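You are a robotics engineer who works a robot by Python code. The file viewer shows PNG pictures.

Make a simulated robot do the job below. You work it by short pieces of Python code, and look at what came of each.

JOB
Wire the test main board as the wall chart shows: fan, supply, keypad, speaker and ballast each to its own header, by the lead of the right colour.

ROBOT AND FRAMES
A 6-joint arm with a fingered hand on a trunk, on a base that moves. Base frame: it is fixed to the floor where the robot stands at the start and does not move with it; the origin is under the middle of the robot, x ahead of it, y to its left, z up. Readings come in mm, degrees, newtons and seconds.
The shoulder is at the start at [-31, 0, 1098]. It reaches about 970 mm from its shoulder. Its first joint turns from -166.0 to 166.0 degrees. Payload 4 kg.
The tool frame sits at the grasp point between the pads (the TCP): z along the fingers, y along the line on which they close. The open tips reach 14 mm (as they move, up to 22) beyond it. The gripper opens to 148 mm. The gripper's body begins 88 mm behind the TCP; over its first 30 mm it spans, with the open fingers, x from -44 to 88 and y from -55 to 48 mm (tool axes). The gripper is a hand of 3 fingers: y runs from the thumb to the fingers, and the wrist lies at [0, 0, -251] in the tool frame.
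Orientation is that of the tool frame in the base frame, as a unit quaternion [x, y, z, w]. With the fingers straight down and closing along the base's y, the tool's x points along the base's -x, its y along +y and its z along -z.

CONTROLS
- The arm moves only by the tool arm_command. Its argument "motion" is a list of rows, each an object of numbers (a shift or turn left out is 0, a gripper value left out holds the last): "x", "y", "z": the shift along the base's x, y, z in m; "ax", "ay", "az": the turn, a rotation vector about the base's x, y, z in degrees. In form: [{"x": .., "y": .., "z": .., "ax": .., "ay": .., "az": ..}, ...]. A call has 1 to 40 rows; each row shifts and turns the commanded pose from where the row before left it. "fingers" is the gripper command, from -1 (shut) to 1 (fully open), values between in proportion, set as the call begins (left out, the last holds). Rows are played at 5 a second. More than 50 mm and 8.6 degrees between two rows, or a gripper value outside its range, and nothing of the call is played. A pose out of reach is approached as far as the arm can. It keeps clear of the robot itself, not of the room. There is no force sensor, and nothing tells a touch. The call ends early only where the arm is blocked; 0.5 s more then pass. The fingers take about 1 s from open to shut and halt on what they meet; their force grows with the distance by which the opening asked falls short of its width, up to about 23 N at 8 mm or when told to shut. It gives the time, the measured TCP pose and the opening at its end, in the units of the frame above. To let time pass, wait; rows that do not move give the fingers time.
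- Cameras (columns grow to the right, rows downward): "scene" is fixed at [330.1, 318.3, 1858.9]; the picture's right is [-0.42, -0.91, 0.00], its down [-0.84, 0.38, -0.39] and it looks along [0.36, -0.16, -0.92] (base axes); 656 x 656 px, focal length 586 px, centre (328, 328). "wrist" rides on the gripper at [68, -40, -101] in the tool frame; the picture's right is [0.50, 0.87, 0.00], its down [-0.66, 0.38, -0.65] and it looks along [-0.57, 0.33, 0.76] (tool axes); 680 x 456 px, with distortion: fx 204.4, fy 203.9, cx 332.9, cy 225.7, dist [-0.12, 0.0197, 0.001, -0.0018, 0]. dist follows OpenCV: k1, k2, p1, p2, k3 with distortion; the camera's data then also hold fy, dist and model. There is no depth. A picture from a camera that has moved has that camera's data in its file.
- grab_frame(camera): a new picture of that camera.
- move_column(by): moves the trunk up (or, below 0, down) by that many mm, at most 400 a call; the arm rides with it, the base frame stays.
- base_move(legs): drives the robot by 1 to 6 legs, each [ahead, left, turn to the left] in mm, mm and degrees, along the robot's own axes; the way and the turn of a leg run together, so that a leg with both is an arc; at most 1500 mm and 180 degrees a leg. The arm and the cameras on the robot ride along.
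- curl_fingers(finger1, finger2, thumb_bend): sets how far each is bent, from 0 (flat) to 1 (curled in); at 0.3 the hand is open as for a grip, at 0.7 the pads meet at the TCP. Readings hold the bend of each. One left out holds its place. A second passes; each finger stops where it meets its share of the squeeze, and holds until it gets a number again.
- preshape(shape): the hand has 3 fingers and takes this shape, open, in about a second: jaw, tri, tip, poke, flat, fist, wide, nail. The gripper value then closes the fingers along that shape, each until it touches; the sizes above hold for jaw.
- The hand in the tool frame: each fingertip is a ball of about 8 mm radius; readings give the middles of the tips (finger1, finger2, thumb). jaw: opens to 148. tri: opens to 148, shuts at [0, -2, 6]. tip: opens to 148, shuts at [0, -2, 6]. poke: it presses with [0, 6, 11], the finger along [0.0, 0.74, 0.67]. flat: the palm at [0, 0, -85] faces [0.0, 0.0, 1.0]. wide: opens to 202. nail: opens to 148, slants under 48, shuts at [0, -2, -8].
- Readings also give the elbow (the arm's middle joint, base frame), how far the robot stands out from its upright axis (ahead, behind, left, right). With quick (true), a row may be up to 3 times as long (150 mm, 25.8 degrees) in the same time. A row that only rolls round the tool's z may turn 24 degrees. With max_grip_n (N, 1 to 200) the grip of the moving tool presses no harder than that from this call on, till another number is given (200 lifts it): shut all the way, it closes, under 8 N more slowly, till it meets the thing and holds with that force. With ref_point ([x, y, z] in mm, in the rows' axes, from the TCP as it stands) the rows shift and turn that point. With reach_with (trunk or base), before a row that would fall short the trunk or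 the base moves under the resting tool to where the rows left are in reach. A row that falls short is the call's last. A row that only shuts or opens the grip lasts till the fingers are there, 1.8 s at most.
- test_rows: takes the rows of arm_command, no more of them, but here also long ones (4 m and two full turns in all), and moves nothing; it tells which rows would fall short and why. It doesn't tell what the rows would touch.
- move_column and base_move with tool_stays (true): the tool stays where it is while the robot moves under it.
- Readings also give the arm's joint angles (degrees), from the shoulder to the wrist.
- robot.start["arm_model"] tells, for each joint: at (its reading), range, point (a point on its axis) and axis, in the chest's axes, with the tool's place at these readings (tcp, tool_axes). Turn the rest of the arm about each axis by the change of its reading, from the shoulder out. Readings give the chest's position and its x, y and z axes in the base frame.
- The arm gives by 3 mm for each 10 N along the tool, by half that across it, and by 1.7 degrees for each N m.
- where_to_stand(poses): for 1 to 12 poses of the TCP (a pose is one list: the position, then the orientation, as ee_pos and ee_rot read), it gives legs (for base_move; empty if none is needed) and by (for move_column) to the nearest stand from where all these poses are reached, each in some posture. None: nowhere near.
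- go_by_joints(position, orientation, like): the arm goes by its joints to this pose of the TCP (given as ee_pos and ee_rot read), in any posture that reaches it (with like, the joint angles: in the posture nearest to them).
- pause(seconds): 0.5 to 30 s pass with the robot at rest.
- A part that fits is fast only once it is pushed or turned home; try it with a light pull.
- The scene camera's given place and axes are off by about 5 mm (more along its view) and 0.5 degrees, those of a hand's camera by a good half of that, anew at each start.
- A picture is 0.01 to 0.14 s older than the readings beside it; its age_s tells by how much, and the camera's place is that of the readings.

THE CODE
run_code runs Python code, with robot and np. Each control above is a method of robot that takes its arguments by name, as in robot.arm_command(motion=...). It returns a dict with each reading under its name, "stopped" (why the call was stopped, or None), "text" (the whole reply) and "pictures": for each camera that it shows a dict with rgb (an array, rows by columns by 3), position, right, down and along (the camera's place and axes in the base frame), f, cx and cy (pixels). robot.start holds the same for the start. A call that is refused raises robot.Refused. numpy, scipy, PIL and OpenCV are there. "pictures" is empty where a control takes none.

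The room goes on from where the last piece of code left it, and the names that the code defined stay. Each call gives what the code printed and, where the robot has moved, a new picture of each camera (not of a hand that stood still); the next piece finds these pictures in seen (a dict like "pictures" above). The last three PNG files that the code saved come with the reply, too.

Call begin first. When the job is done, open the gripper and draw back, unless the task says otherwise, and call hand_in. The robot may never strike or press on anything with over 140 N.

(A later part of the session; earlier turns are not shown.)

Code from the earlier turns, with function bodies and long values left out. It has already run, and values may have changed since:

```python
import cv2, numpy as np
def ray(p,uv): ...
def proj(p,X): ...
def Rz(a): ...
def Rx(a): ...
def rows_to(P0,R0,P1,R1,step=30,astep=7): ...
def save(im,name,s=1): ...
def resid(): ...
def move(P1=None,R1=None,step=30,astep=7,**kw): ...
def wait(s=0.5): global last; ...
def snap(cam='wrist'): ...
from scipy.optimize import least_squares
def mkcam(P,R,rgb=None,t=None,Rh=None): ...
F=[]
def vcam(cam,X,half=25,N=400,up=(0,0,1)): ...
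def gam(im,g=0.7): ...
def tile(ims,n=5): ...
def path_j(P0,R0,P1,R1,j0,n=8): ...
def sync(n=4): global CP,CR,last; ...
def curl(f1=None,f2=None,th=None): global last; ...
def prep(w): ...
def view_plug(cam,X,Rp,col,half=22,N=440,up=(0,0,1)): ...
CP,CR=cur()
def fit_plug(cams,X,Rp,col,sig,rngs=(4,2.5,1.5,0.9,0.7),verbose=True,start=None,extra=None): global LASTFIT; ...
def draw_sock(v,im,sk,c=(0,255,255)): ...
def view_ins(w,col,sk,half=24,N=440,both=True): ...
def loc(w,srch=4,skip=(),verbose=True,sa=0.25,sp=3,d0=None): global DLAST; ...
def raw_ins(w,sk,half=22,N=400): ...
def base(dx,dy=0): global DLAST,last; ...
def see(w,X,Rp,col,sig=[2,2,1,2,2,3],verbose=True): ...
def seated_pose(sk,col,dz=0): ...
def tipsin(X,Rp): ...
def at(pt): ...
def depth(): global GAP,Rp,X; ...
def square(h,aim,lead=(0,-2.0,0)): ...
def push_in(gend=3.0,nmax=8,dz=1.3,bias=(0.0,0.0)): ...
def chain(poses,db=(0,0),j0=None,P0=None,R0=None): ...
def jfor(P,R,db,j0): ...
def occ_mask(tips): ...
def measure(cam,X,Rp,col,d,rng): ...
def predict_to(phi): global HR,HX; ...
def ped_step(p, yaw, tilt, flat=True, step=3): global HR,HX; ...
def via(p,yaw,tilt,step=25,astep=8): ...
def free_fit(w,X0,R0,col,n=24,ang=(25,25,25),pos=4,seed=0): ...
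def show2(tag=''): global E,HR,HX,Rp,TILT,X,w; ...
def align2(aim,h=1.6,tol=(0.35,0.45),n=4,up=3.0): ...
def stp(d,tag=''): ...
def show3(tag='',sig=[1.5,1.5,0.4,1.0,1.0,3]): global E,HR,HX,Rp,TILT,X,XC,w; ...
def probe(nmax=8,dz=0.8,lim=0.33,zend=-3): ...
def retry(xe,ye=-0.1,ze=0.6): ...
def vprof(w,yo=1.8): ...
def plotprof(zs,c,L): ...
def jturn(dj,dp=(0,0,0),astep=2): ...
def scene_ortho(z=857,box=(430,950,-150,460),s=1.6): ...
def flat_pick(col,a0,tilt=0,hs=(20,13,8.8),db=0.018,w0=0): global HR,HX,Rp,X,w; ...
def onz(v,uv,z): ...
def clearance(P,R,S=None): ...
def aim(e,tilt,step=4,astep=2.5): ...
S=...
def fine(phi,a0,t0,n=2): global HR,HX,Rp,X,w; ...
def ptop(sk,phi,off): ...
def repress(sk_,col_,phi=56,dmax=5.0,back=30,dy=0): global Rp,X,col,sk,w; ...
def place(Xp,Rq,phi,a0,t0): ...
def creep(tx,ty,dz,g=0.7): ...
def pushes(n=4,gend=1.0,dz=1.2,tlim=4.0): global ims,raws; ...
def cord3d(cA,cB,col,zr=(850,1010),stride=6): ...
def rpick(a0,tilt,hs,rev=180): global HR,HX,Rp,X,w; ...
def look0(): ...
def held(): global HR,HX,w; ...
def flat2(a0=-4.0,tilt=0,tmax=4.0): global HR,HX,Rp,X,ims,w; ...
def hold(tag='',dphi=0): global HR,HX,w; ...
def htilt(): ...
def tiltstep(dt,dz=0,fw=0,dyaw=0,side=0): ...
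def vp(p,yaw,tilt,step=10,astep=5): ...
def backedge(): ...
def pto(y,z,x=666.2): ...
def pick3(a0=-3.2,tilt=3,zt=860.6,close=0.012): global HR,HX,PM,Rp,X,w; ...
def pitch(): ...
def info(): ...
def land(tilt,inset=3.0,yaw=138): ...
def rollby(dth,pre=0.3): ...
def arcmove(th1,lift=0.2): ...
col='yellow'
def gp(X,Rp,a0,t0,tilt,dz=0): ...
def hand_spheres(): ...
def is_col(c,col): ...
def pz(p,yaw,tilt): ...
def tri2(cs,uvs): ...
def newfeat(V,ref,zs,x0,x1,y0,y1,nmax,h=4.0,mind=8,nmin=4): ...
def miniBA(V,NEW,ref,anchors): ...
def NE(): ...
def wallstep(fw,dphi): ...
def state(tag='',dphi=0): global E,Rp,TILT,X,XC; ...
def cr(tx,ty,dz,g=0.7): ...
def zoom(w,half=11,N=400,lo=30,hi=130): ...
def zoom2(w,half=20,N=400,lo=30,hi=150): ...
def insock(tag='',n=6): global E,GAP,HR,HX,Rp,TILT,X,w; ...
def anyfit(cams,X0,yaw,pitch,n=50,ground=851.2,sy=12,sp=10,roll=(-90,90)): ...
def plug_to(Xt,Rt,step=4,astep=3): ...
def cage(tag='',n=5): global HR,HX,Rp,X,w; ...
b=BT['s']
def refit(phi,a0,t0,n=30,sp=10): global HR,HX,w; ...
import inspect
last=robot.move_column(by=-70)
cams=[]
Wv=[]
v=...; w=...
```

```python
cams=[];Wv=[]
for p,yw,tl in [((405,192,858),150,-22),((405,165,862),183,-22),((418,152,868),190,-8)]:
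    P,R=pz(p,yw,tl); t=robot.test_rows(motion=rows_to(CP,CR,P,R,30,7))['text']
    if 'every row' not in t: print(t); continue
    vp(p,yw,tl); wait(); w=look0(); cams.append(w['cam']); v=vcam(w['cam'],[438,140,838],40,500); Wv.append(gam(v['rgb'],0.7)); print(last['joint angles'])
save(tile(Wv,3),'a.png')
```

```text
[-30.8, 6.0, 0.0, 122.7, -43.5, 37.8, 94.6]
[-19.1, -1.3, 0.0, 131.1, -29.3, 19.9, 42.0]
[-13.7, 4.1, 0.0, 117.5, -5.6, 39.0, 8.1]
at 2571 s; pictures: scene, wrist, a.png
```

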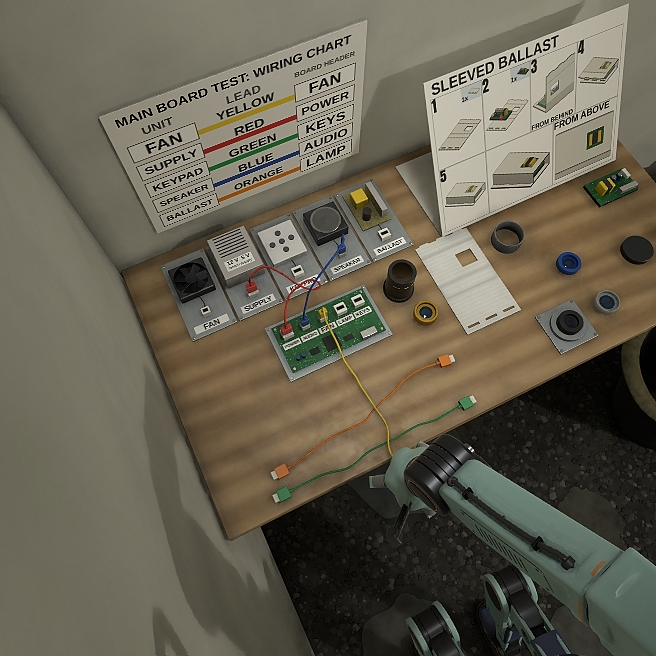

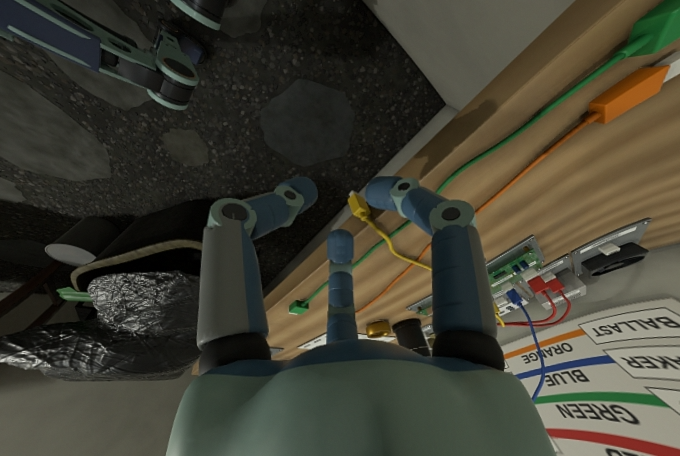

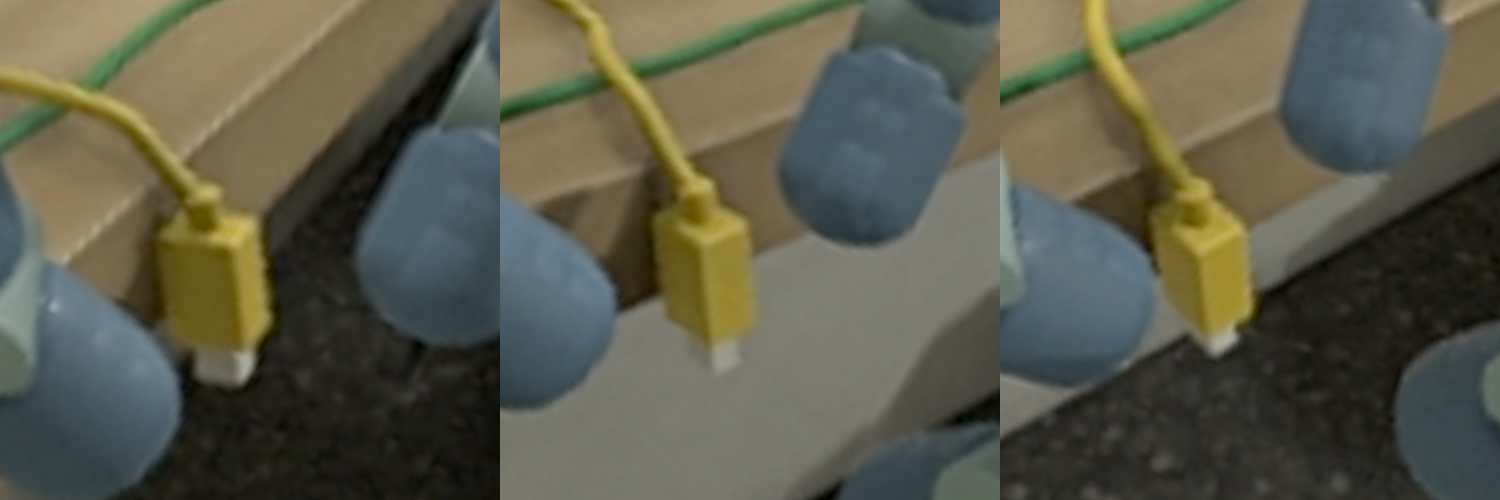

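```python
def vtri(cams,uvs,C,half,N):
    A=np.zeros((3,3));B=np.zeros(3)
    for c,uv in zip(cams,uvs):
        v=vcam(c,C,half,N); d=ray(v,np.array([uv],float))[0]; d=d/np.linalg.norm(d); M=np.eye(3)-np.outer(d,d); A+=M; B+=M@np.array(c['position'])
    return np.linalg.solve(A,B)
bt=vtri(cams,[(203,193),(197,186),(192,190)],[438,140,838],40,500); ns=vtri(cams,[(226,375),(217,362),(217,343)],[438,140,838],40,500); print(bt,ns,np.linalg.norm(bt-ns))
a_=(ns-bt)/np.linalg.norm(ns-bt); X0=ns-a_*17.7; pitch=np.degrees(np.arcsin(-a_[2])); print(X0,pitch,np.degrees(np.arctan2(a_[1],a_[0])))
res=[]
for yw in range(150,230,10):
    t_=Rz(yw)@[1,0,0]; t_=t_-a_*(a_@t_); t_/=np.linalg.norm(t_); R0=np.stack([a_,np.cross(t_,a_),t_],1)
    X2,R2=fit_plug(cams,X0,R0,col,[2,2,2,8,6,6],rngs=(3,2,1.2,0.8),verbose=False); res.append((LASTFIT['inl'],X2,R2)); print(yw,LASTFIT['inl'],X2.round(1),R2[:,0].round(2),R2[:,2].round(2))
_,X,Rp=max(res,key=lambda r:r[0])
save(np.vstack([view_plug(c,X,Rp,col,28,400) for c in cams]),'a.png')
# the table edge: intersect the planes through the edge line in views 0 and 2
def vplane(c,uv1,uv2,C=[438,140,838],half=40,N=500):
    v=vcam(c,C,half,N); d=ray(v,np.array([uv1,uv2],float)); n=np.cross(d[0],d[1]); n/=np.linalg.norm(n); return n,n@np.array(c['position'])
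pl=[vplane(cams[0],(75,255),(355,10)),vplane(cams[1],(100,178),(270,125)),vplane(cams[2],(20,205),(270,97))]
print('edge at y=140',np.linalg.lstsq(np.array([[n[0],n[2]] for n,_ in pl]),np.array([d-n[1]*140 for n,d in pl]),rcond=None)[0])
for n,d in pl: print('x at z=851',(d-n[1]*140-n[2]*851)/n[0])
```

```text
[442.96 146.66 850.21] [439.35 145.84 816.59] 33.82483885083395
[441.24 146.27 834.18] 83.72275964000616 -167.18179421344138
150 96 [440.8 145.1 834.7] [-0.06  0.03 -1.  ] [-0.91  0.41  0.06]
160 206 [441.6 146.5 834.6] [-0.11 -0.03 -0.99] [-0.99 -0.05  0.11]
170 205 [441.6 146.5 834.6] [-0.11 -0.03 -0.99] [-0.99 -0.05  0.11]
180 207 [441.6 146.5 834.6] [-0.11 -0.03 -0.99] [-0.99 -0.06  0.11]
190 205 [441.6 146.5 834.6] [-0.11 -0.03 -0.99] [-0.99 -0.06  0.11]
200 205 [441.7 146.5 834.6] [-0.11 -0.03 -0.99] [-0.99 -0.06  0.11]
210 209 [441.7 146.5 834.6] [-0.11 -0.03 -0.99] [-0.99 -0.06  0.11]
220 104 [441.8 147.1 834.2] [-0.07 -0.04 -1.  ] [-0.87 -0.48  0.08]
edge at y=140 [454.   849.17]
x at z=851 450.0007176094187
x at z=851 450.96886307667376
x at z=851 454.60833544076723
at 2571 s; pictures: a.png
```

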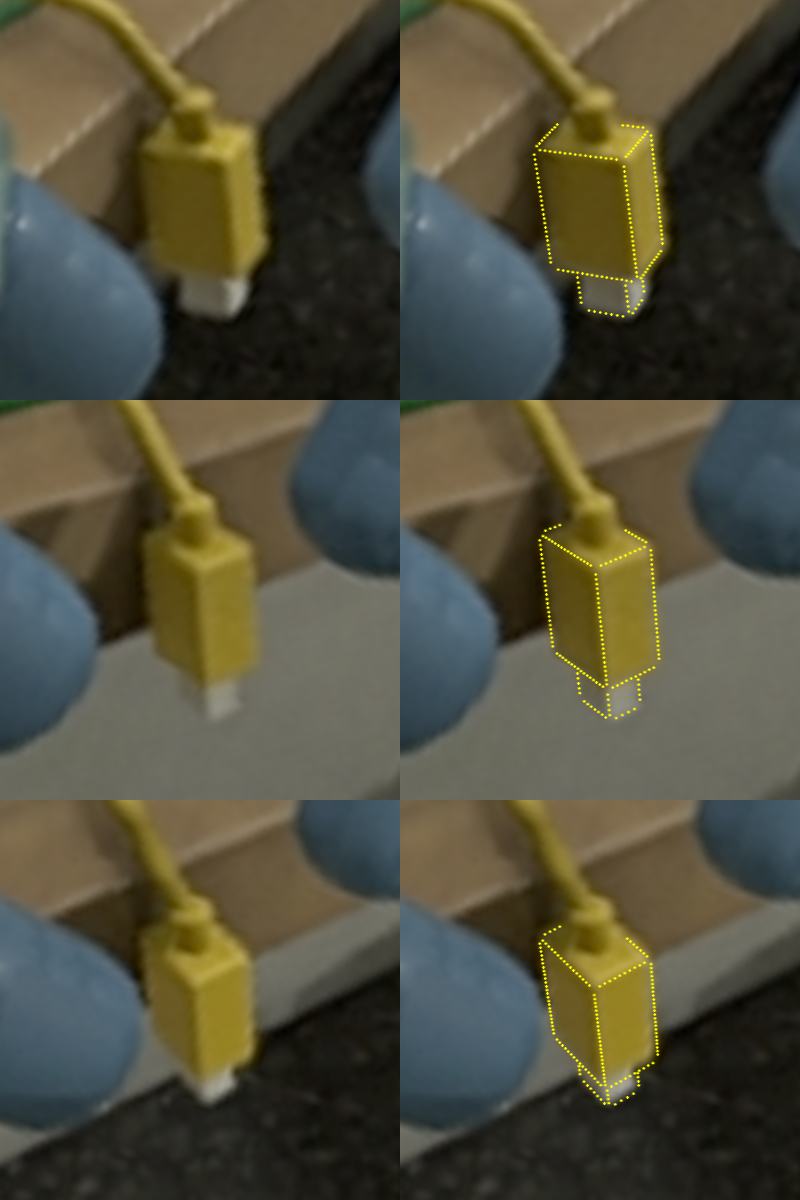

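```python
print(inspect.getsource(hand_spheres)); S=hand_spheres(); print(S.round(0).tolist())
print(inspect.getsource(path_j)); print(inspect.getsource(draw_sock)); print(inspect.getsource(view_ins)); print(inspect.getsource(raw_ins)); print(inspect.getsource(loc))
```

```text
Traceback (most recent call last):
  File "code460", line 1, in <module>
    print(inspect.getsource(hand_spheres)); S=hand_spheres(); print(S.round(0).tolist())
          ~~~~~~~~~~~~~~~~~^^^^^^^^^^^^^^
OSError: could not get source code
at 2571 s; pictures: none, as the robot has not moved
```

```python
S=hand_spheres(); print(len(S),S.round(0).astype(int).tolist())
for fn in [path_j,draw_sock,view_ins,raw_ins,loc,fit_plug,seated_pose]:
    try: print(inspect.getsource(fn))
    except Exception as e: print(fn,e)
print([(f['name'],np.round(f['X']).astype(int).tolist(),f.get('off',0)) for f in F])
```

```text
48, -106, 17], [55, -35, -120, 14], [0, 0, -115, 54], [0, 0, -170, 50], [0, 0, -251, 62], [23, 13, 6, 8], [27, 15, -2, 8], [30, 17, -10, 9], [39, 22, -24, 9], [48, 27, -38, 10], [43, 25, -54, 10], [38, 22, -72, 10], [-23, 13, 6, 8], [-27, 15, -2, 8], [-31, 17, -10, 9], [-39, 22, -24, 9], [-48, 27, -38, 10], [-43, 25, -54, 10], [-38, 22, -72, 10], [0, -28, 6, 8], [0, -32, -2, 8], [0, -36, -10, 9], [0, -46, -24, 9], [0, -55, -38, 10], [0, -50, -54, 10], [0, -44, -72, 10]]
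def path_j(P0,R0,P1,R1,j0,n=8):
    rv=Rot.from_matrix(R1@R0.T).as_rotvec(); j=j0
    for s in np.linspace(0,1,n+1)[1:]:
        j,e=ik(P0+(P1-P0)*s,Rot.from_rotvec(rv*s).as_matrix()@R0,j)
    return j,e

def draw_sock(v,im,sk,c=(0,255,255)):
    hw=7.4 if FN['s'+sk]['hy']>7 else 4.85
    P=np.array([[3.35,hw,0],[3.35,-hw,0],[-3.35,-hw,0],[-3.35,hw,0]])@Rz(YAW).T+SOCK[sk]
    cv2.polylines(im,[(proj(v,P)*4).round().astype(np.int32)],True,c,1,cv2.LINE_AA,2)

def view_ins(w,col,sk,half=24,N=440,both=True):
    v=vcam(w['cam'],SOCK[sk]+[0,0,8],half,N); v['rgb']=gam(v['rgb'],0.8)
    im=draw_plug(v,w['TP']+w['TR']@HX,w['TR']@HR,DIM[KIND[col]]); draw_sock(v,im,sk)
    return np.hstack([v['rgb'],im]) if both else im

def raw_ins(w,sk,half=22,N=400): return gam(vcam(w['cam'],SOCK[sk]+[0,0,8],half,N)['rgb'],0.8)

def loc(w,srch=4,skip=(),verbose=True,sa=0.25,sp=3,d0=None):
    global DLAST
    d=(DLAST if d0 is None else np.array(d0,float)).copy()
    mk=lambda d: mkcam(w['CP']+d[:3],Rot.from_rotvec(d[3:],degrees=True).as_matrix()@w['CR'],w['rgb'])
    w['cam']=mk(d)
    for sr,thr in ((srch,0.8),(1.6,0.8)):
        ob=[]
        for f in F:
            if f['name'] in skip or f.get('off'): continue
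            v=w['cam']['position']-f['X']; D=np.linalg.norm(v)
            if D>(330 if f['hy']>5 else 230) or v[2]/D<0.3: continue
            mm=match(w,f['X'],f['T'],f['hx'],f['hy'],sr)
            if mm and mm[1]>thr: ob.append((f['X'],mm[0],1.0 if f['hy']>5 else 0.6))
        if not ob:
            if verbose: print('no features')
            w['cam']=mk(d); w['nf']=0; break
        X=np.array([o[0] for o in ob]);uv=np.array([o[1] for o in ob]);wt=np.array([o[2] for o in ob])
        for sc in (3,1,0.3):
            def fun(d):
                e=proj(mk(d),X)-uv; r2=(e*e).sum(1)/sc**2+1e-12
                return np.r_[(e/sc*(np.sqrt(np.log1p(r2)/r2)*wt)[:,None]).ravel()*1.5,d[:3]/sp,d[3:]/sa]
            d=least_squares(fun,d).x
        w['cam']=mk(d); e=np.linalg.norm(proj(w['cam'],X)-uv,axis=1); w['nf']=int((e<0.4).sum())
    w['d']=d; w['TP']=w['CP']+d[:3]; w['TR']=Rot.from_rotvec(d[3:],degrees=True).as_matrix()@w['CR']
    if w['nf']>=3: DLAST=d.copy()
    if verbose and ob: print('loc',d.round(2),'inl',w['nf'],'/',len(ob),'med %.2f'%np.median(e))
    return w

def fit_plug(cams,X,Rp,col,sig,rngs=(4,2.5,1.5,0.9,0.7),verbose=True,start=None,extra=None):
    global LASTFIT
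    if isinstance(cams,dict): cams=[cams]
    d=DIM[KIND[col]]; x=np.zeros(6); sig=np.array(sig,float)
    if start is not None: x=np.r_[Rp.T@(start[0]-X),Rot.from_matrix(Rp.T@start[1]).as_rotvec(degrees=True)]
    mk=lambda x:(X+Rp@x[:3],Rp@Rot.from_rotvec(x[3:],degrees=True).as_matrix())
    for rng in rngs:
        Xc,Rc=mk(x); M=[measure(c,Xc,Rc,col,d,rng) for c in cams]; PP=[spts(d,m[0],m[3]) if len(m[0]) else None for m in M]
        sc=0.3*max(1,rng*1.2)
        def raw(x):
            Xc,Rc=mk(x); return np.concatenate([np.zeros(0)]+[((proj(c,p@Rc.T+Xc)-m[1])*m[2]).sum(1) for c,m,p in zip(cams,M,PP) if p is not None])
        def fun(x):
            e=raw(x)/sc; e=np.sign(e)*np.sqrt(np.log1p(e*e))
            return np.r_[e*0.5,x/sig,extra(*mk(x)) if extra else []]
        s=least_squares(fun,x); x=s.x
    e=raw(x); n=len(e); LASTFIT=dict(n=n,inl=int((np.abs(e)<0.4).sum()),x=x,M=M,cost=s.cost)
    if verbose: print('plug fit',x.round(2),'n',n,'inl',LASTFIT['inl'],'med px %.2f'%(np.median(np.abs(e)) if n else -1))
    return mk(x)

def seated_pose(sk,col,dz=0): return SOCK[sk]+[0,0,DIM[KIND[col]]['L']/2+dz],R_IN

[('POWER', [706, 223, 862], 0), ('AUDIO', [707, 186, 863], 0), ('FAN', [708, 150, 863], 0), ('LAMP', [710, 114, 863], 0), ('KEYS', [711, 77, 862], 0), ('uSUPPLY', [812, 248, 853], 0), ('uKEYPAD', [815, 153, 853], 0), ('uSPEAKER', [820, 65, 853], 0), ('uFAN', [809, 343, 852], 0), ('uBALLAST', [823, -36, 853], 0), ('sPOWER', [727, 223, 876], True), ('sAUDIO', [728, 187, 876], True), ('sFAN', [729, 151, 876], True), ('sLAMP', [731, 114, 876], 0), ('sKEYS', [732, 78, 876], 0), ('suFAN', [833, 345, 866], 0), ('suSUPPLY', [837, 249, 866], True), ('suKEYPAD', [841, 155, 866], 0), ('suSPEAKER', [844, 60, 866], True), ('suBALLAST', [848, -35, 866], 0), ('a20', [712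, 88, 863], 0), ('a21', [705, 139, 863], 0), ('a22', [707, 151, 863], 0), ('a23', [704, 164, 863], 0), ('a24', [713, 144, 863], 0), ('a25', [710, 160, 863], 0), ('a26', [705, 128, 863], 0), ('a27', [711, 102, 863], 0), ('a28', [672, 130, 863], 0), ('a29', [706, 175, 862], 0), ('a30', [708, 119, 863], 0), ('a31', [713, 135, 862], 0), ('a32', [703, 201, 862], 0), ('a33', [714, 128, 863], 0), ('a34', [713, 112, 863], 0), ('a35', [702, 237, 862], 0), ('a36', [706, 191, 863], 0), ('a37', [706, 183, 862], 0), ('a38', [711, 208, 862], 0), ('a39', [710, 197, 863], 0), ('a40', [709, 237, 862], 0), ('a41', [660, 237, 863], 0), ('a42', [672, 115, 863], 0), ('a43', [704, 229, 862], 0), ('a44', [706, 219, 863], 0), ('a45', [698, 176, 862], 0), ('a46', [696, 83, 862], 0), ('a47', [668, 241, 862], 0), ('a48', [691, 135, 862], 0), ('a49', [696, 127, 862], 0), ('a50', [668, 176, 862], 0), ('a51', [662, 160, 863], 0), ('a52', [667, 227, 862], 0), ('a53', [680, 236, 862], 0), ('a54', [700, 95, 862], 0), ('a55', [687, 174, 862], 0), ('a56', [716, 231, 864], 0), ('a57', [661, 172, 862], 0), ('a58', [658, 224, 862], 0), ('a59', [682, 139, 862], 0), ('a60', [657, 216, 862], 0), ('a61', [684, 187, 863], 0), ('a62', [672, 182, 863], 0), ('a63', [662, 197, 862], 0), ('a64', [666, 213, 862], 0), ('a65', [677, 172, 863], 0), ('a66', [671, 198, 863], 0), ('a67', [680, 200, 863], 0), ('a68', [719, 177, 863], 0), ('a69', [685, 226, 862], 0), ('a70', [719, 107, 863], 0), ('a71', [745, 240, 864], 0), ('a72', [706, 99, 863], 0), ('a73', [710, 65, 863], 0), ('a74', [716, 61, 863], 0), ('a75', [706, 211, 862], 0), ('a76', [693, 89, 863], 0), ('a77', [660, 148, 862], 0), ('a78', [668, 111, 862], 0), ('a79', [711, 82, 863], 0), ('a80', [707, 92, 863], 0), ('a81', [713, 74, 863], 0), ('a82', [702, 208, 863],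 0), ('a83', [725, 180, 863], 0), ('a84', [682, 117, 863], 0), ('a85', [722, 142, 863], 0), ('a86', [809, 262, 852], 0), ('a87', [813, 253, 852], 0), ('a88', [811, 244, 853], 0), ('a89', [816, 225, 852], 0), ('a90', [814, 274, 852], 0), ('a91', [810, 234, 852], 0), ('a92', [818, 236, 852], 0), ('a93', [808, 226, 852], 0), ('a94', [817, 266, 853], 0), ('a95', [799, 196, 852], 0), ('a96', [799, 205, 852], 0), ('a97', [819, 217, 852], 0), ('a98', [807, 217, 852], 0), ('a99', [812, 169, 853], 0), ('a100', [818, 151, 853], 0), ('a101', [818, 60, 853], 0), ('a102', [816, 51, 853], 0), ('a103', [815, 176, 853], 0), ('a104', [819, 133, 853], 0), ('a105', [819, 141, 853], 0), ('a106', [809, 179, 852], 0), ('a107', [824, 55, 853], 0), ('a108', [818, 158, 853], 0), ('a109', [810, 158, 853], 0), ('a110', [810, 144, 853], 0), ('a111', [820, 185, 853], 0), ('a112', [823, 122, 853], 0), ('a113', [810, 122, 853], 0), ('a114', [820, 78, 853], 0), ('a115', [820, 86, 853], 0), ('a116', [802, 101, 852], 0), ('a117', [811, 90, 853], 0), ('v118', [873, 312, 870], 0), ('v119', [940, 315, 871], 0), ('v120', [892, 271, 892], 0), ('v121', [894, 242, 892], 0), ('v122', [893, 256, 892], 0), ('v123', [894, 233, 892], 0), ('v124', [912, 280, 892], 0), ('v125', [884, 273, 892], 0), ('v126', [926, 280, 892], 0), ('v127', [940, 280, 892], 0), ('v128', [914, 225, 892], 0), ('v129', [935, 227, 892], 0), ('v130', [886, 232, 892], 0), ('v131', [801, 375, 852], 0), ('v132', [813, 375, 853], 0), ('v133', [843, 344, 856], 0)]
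at 2571 s; pictures: none, as the robot has not moved
```

```python
vp((380,150,900),185,-5)
Wv=[]
for th in (0.4,0.3,0.2,0.1,0.0):
    curl(0.6,0.6,th); wait(0.6); print(th,last['fingertips'],last['bend']); 
    if th in (0.2,0.0): Wv.append(robot.grab_frame(camera='wrist')['pictures']['wrist']['rgb'])
save(tile(Wv,2),'a.png')
print(robot.start['arm_model'])
```

```text
0.4 [[23.1, 13.1, 5.8], [-23.3, 12.7, 5.8], [-0.8, -63.4, 5.8]] [0.6, 0.6, 0.42]
0.3 [[23.1, 13.1, 5.8], [-23.3, 12.7, 5.8], [0.4, -85.8, 5.1]] [0.6, 0.6, 0.31]
0.2 [[23.1, 13.1, 5.8], [-23.3, 12.7, 5.8], [-0.1, -98.6, -1.2]] [0.6, 0.6, 0.26]
0.1 [[23.1, 13.1, 5.8], [-23.3, 12.7, 5.8], [0.5, -109.1, -10.5]] [0.6, 0.6, 0.14]
0.0 [[23.1, 13.1, 5.8], [-23.3, 12.7, 5.8], [0.0, -118.0, -18.8]] [0.6, 0.6, 0.1]
{'at': [-29.78, -9.16, 0.0, 106.52, -4.55, 74.96, -59.32], 'range': [[-164.0, 164.0], [-84.0, 118.0], [0.0, 0.0], [2.0, 147.0], [-164.0, 164.0], [-115.0, 115.0], [-172.0, 172.0]], 'point': [[30.0, 0.0, -167.5], [30.0, 0.0, 0.0], [14.5, -8.9, 110.9], [10.9, -10.9, 375.7], [110.3, 46.0, 399.2], [312.6, 161.7, 369.1], [323.4, 161.7, 299.9]], 'axis': [[0.0, 0.0, -1.0], [-0.4966, 0.868, 0.0], [0.0, 0.0, 0.0], [-0.4966, 0.868, 0.0], [0.8608, 0.4925, -0.1283], [-0.5039, 0.8602, -0.0787], [0.1542, -0.0001, -0.988]], 'slides': [False, False, False, False, False, False, False], 'tcp': [351.3, 161.7, 121.4], 'tool_axes': [[-0.988, 0.0002, -0.1542], [0.0002, 1.0, 0.0], [0.1542, -0.0001, -0.988]]}
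at 2581 s; pictures: scene, wrist, a.png
```

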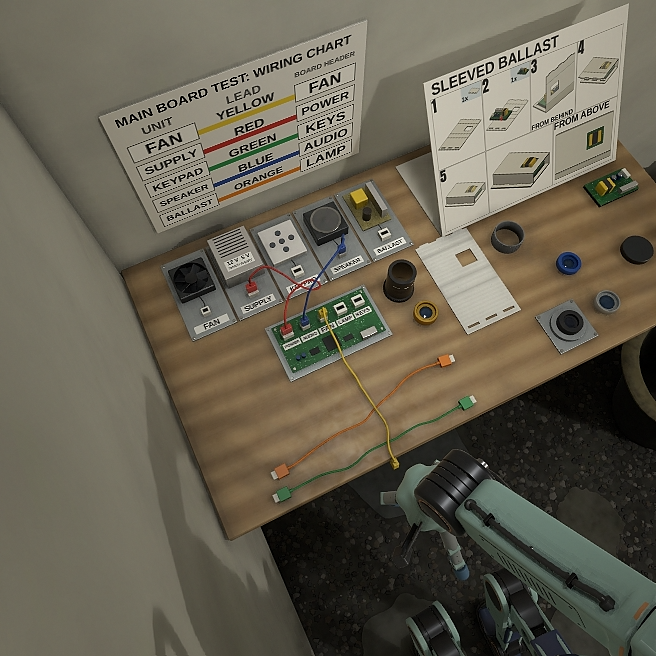

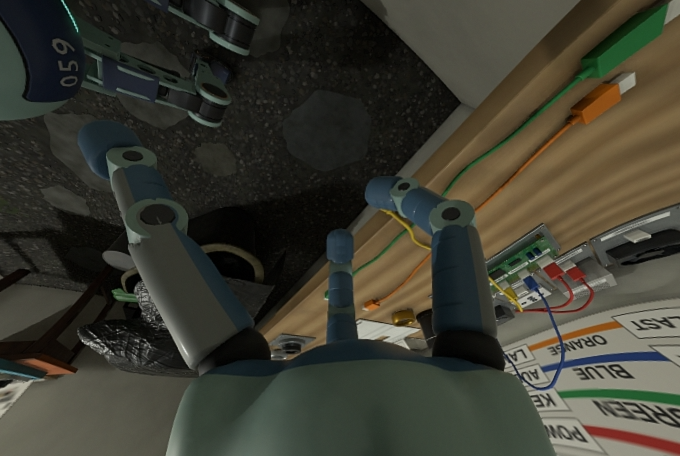

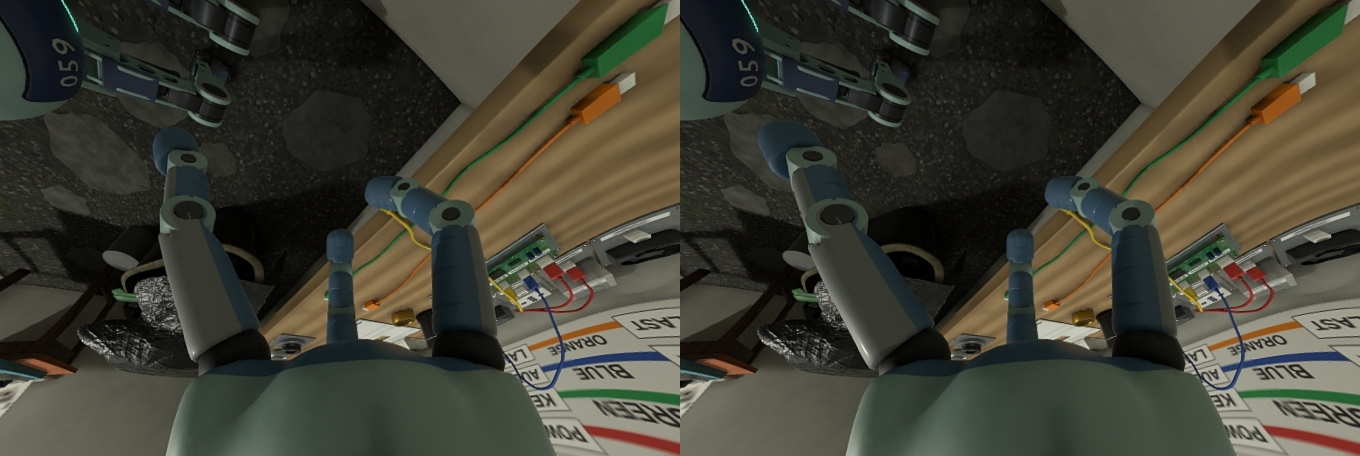

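```python
print(last['fingertips'],last['bend']); wait(1); print(last['fingertips'],last['bend'])
for db in [(0,0),(0,-50),(80,-50)]:
    print(db); chain([(str(a),pz(*a)) for a in [((385,150,930),185,0),((385,150,930),270,0),((400,146,930),358,2),((438,146,880),360,2),((440,146,839),360,2),((470,150,900),358,2),((540,230,930),335,2),((600,300,940),310,2)]],db=db)
```

```text
[[23.1, 13.1, 5.8], [-23.3, 12.7, 5.8], [0.0, -118.0, -18.8]] [0.6, 0.6, 0.1]
[[23.1, 13.1, 5.8], [-23.3, 12.7, 5.8], [0.0, -118.0, -18.8]] [0.6, 0.6, 0.09]
(0, 0)
((385, 150, 930), 185, 0) [-15.  -1.   0. 111.  -4.  58.  12.] e0.0 wall 205
((385, 150, 930), 270, 0) [-14.   0.   0. 110.  -3.  58. -74.] e0.0 wall 240
((400, 146, 930), 358, 2) [ -14.    2.    0.  107.   -4.   57. -162.] e0.0 ring 201
((438, 146, 880), 360, 2) [ -12.   11.    0.  104.   -4.   52. -165.] e0.0 ring 167
((440, 146, 839), 360, 2) [ -12.   14.    0.  106.   -4.   46. -165.] e0.0 ring 162
((470, 150, 900), 358, 2) [ -12.   14.    0.   95.   -3.   57. -164.] e0.0 ring 160
((540, 230, 930), 335, 2) [ -19.   26.    0.   70.   -5.   72. -134.] e0.0 wall 157
((600, 300, 940), 310, 2) [ -23.   46.    0.   31.   -6.   91. -107.] e0.0 wall 89
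(0, -50)
((385, 150, 930), 185, 0) [-22.   2.   0. 108.  -5.  59.  20.] e0.0 wall 205
((385, 150, 930), 270, 0) [-21.   3.   0. 108.  -5.  59. -66.] e0.0 wall 240
((400, 146, 930), 358, 2) [ -20.    5.    0.  105.   -6.   58. -154.] e0.0 ring 201
((438, 146, 880), 360, 2) [ -18.   13.    0.  101.   -5.   53. -158.] e0.0 ring 167
((440, 146, 839), 360, 2) [ -18.   16.    0.  103.   -6.   48. -158.] e0.0 ring 162
((470, 150, 900), 358, 2) [ -18.   16.    0.   93.   -5.   59. -157.] e0.0 ring 160
((540, 230, 930), 335, 2) [ -23.   30.    0.   64.   -6.   74. -130.] e0.0 wall 157
((600, 300, 940), 310, 2) [ -27.   56.    0.   12.   -7.   99. -104.] e6.0 wall 89
(80, -50)
((385, 150, 930), 185, 0) [-28.  -8.   0. 122.  -7.  56.  27.] e0.0 wall 205
((385, 150, 930), 270, 0) [-26.  -8.   0. 121.  -6.  56. -60.] e0.0 wall 240
((400, 146, 930), 358, 2) [ -25.   -5.    0.  118.   -7.   55. -148.] e0.0 ring 201
((438, 146, 880), 360, 2) [ -22.    3.    0.  116.   -7.   48. -153.] e0.0 ring 167
((440, 146, 839), 360, 2) [ -22.    7.    0.  118.   -8.   42. -152.] e0.0 ring 162
((470, 150, 900), 358, 2) [ -21.    6.    0.  109.   -6.   53. -153.] e0.0 ring 160
((540, 230, 930), 335, 2) [ -27.   18.    0.   85.   -8.   66. -125.] e0.0 wall 157
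((600, 300, 940), 310, 2) [-31.  33.   0.  58.  -8.  79. -98.] e0.0 wall 89
at 2582 s; pictures: scene, wrist
```

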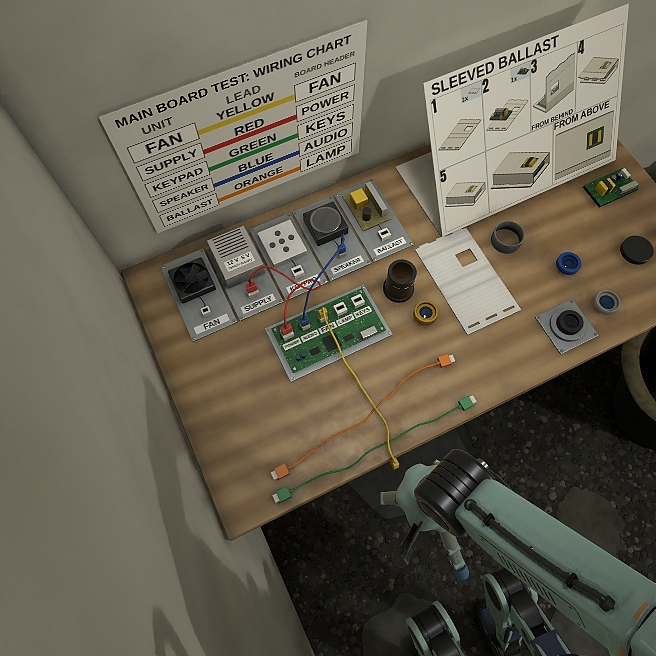

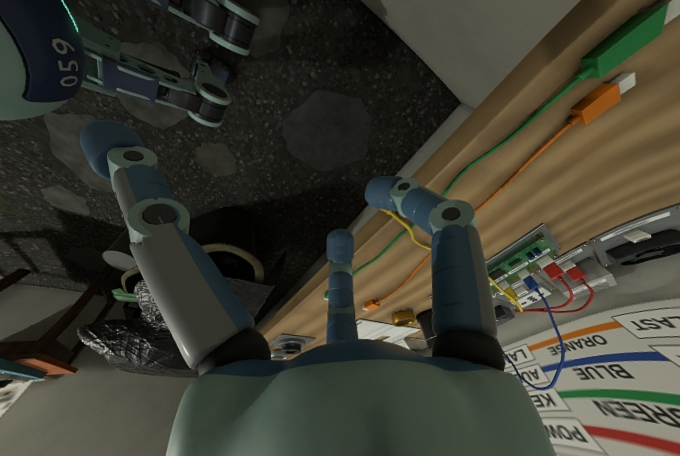

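```python
XH,RH=X.copy(),Rp.copy(); Rp=Rp@Rx(180); print(Rp.round(2))
vp((385,150,930),185,0,step=15); vp((385,150,930),270,0,step=20,astep=8); vp((405,146,920),358,2,step=20,astep=8)
curl(b-0.03,b-0.03,0.0)
cams2=[];Wv=[]
for p,yw,tl in [((420,150,880),360,3),((432,147,865),361,2)]:
    vp(p,yw,tl); wait(); w=look0(); cams2.append(w['cam']); X2,R2=see(w,X,Rp,col,sig=[2,2,2,3,3,3]); Wv.append(view_plug(w['cam'],X2,R2,col,35,450)); print(last['joint angles'],tipsin(X2,R2),at(np.array(last['fingertips'][2])))
save(np.vstack(Wv),'a.png')
```

```text
[[-0.11 -0.07  0.99]
 [-0.03  1.    0.06]
 [-0.99 -0.03 -0.11]]
  see [443.  146.9 834.1] [-168.8   81.  -172.3] 23 35
[-13.2, 8.0, 0.0, 108.3, -4.3, 49.5, -163.8] [[-41.0, -13.9, -34.0], [-42.7, 21.5, -31.9]] [543.39 150.   910.1 ]
  see [441.3 147.5 834.8] [-169.9   80.8 -169.8] 25 45
[-12.2, 11.2, 0.0, 106.2, -3.8, 49.4, -165.8] [[-27.6, -19.2, -16.9], [-29.1, 16.4, -17.6]] [556.07 149.37 893.25]
at 2593 s; pictures: scene, wrist, a.png
```

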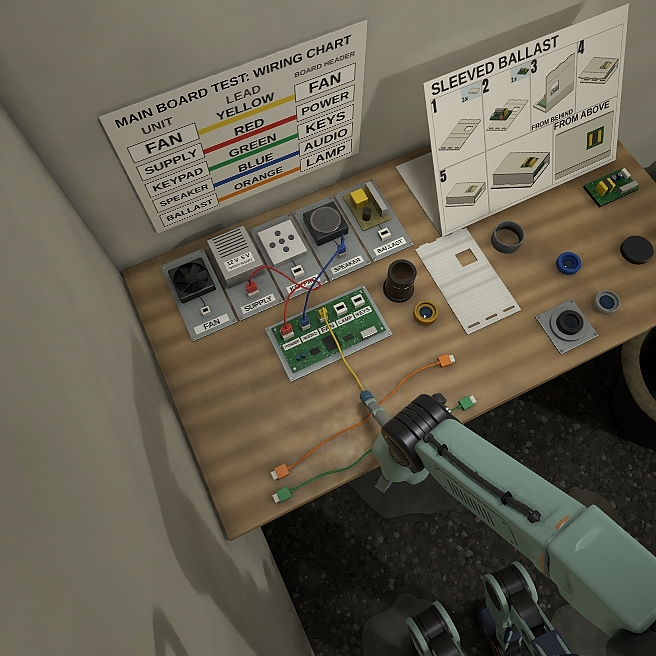

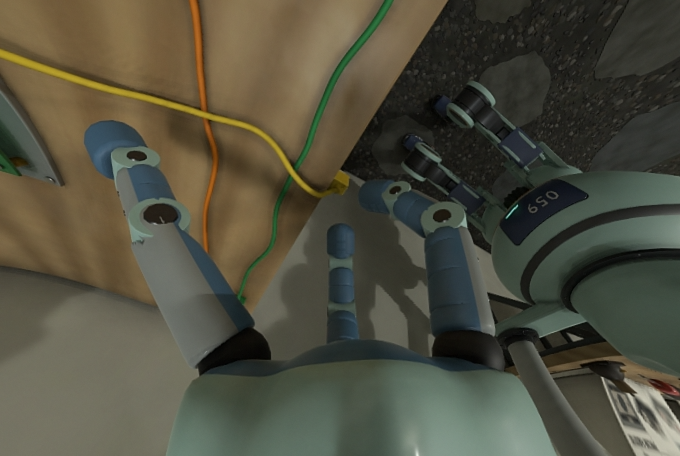

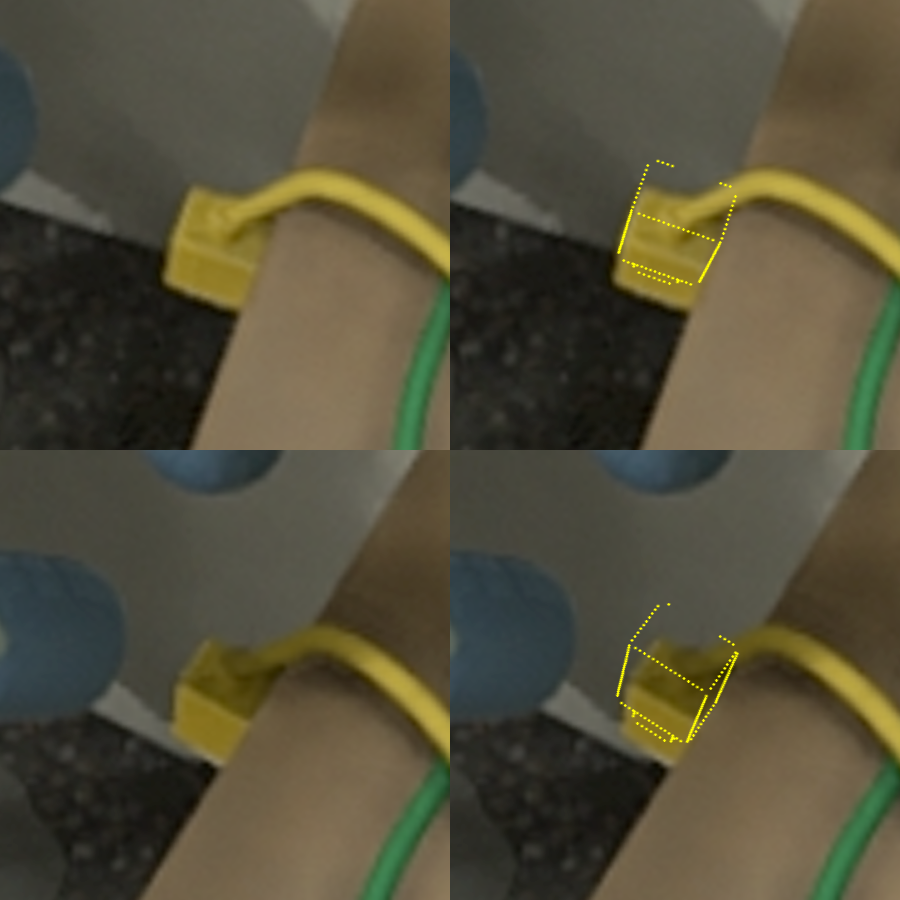

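```python
res=[]
for dy in (-6,-4.5,-3):
  for dx in (-1,1):
    for dz in (-2,0,2):
      X2,R2=fit_plug(cams2,X+[dx,dy,dz],Rp,col,[3,2,2,2,1.5,1.5],rngs=(2,1.2,0.8),verbose=False); res.append((LASTFIT['inl'],X2,R2))
res.sort(key=lambda r:-r[0])
for n_,X2,R2 in res[:6]: print(n_,X2.round(1),R2[:,0].round(2),R2[:,2].round(2))
_,X2,R2=res[0]
save(np.vstack([view_plug(c,X2,R2,col,25,450) for c in cams2]),'a.png')
print(last['ee_pos'],last['ee_rot'],CP,resid())
```

```text
50 [443.1 140.8 838.4] [-0.12 -0.04 -0.99] [ 0.99  0.07 -0.12]
49 [442.7 142.3 834.8] [-0.11 -0.04 -0.99] [ 0.99  0.08 -0.12]
49 [442.8 141.9 835.7] [-0.11 -0.04 -0.99] [ 0.99  0.07 -0.12]
48 [443.2 140.7 838.6] [-0.12 -0.03 -0.99] [ 0.99  0.06 -0.12]
48 [442.6 142.9 834. ] [-0.11 -0.03 -0.99] [ 0.99  0.07 -0.11]
47 [442.9 141.6 836.2] [-0.11 -0.04 -0.99] [ 0.99  0.07 -0.11]
[437.9, 146.3, 870.6] [0.713, -0.701, 0.012, -0.012] [439.99 147.14 871.18] [-2.09 -0.84 -0.58 -0.02  0.06 -0.03]
at 2593 s; pictures: a.png
```

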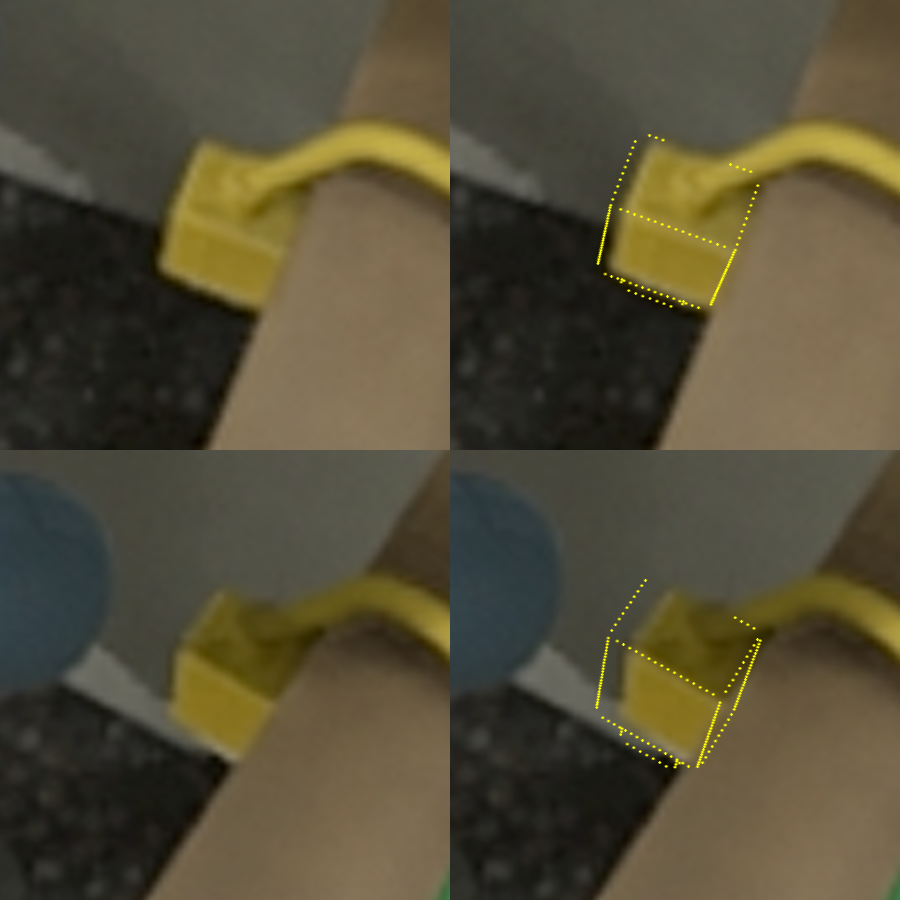

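```python
def cornerfit(cam,C,half,N,pts,uvs,Rq,z):
    v=vcam(cam,C,half,N); f=lambda p:(proj(v,np.array(pts)@Rq.T+[p[0],p[1],z])-np.array(uvs,float)).ravel()
    s=least_squares(f,C[:2]); return np.r_[s.x,z],np.abs(s.fun).max()
pts=[[-9.97,4.8,-6.93],[-9.97,-4.8,-6.93],[9.97,-4.8,-6.93]]
print(cornerfit(cams2[0],X2,25,450,pts,[(205,141),(174,207),(160,268)],Rp,834.6))
print(cornerfit(cams2[1],X2,25,450,pts,[(222,141),(178,200),(173,266)],Rp,834.6))
def edgex(cam,C,half,N,uvs,z=851):
    v=vcam(cam,C,half,N); d=ray(v,np.array(uvs,float)); o=np.array(cam['position']); return (o+d*((z-o[2])/d[:,2])[:,None]).round(1)
print(edgex(cams2[0],X2,25,450,[(208,448),(388,2)]),edgex(cams2[1],X2,25,450,[(140,448),(445,10)]))
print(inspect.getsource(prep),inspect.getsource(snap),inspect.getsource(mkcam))
```

```text
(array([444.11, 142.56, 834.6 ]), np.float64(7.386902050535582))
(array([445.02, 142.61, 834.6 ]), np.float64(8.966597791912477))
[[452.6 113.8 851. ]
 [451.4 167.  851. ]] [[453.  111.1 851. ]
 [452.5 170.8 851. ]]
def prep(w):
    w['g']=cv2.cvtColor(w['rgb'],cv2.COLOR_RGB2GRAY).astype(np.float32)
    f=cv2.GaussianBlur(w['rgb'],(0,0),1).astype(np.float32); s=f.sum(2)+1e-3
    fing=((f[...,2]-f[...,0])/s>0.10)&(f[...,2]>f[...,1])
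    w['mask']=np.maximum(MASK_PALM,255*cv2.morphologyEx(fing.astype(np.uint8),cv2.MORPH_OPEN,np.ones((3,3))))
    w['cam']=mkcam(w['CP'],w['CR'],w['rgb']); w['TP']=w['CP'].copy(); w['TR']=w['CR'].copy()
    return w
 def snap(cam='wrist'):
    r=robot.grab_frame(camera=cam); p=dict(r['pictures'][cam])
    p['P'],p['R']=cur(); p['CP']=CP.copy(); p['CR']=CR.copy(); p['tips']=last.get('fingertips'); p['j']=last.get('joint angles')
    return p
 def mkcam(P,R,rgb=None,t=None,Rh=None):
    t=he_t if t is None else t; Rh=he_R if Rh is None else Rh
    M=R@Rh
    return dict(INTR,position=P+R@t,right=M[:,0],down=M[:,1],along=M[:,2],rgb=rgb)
at 2593 s; pictures: none, as the robot has not moved
```

```python
X=np.array([444.5,142.6,834.6]); PP=np.array([0,7.4,5.9]); Wv=[]; cams2=[]
for p in [(437,142.4,855),(438,142.4,846),(439,142.4,840)]:
    vp(p,362,2,step=3); wait(); w=look0(); cams2.append(w['cam']); Wv.append(view_plug(w['cam'],X,Rp,col,25,450)); print(tipsin(X,Rp),at(np.array(last['fingertips'][2])).round(1),resid().round(1))
save(np.vstack(Wv),'a.png')
```

```text
[[-18.6, -17.9, -14.4], [-20.3, 17.7, -13.3]] [562.1 146.5 884.3] [-1.8 -0.3 -1.4 -0.1  0.1  0. ]
[[-9.8, -17.7, -12.4], [-11.4, 17.8, -11.3]] [563.1 146.5 875.3] [-2.  -2.2  0.6 -0.   0.1  0. ]
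[[-3.9, -17.6, -10.8], [-5.6, 17.9, -9.7]] [562.7 146.6 868. ] [-0.4 -0.9  0.3 -0.1  0.1  0. ]
at 2598 s; pictures: scene, wrist, a.png
```

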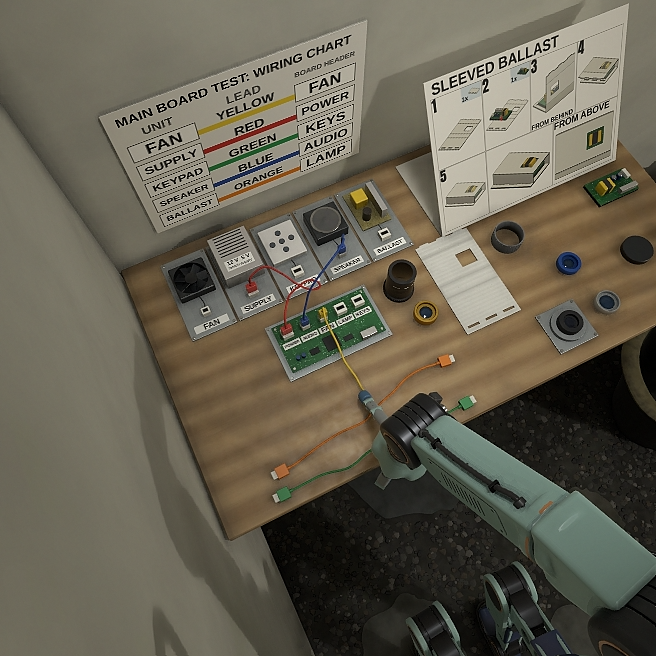

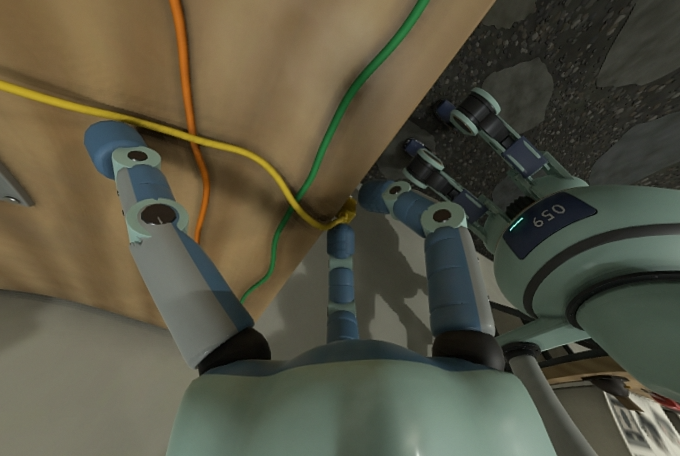

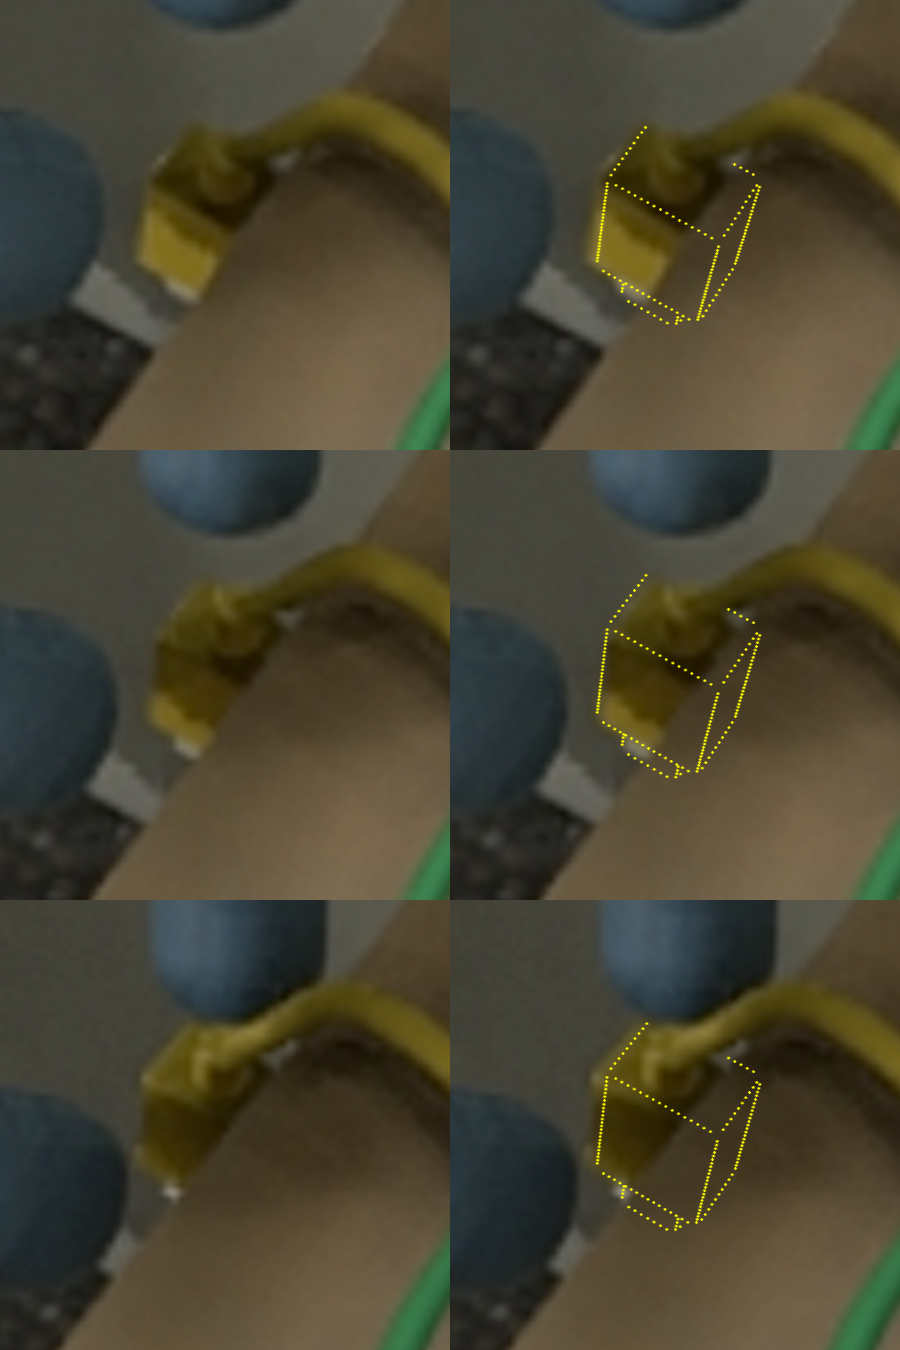

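```python
Wv=[]
curl(b-0.012,b-0.012,0.0); wait(); w=look0(); Wv.append(view_plug(w['cam'],X,Rp,col,25,450)); print(tipsin(X,Rp),last['fingertips'])
move(CP+[2.2,0,-0.8]); wait(); w=look0(); Wv.append(view_plug(w['cam'],X,Rp,col,25,450)); print(tipsin(X,Rp),last['fingertips'],resid().round(1))
save(np.vstack(Wv),'a.png')
```

```text
[[-4.5, -15.2, -7.5], [-4.2, 15.5, -6.5]] [[15.3, 8.4, 5.6], [-15.4, 8.4, 6.8], [0.3, -118.4, -19.3]]
[[-3.9, -15.4, -5.3], [-3.6, 15.3, -4.2]] [[15.3, 8.4, 5.6], [-15.4, 8.4, 6.8], [0.3, -118.4, -19.3]] [-1.4 -1.3  1.  -0.1  0.1  0. ]
at 2600 s; pictures: scene, wrist, a.png
```

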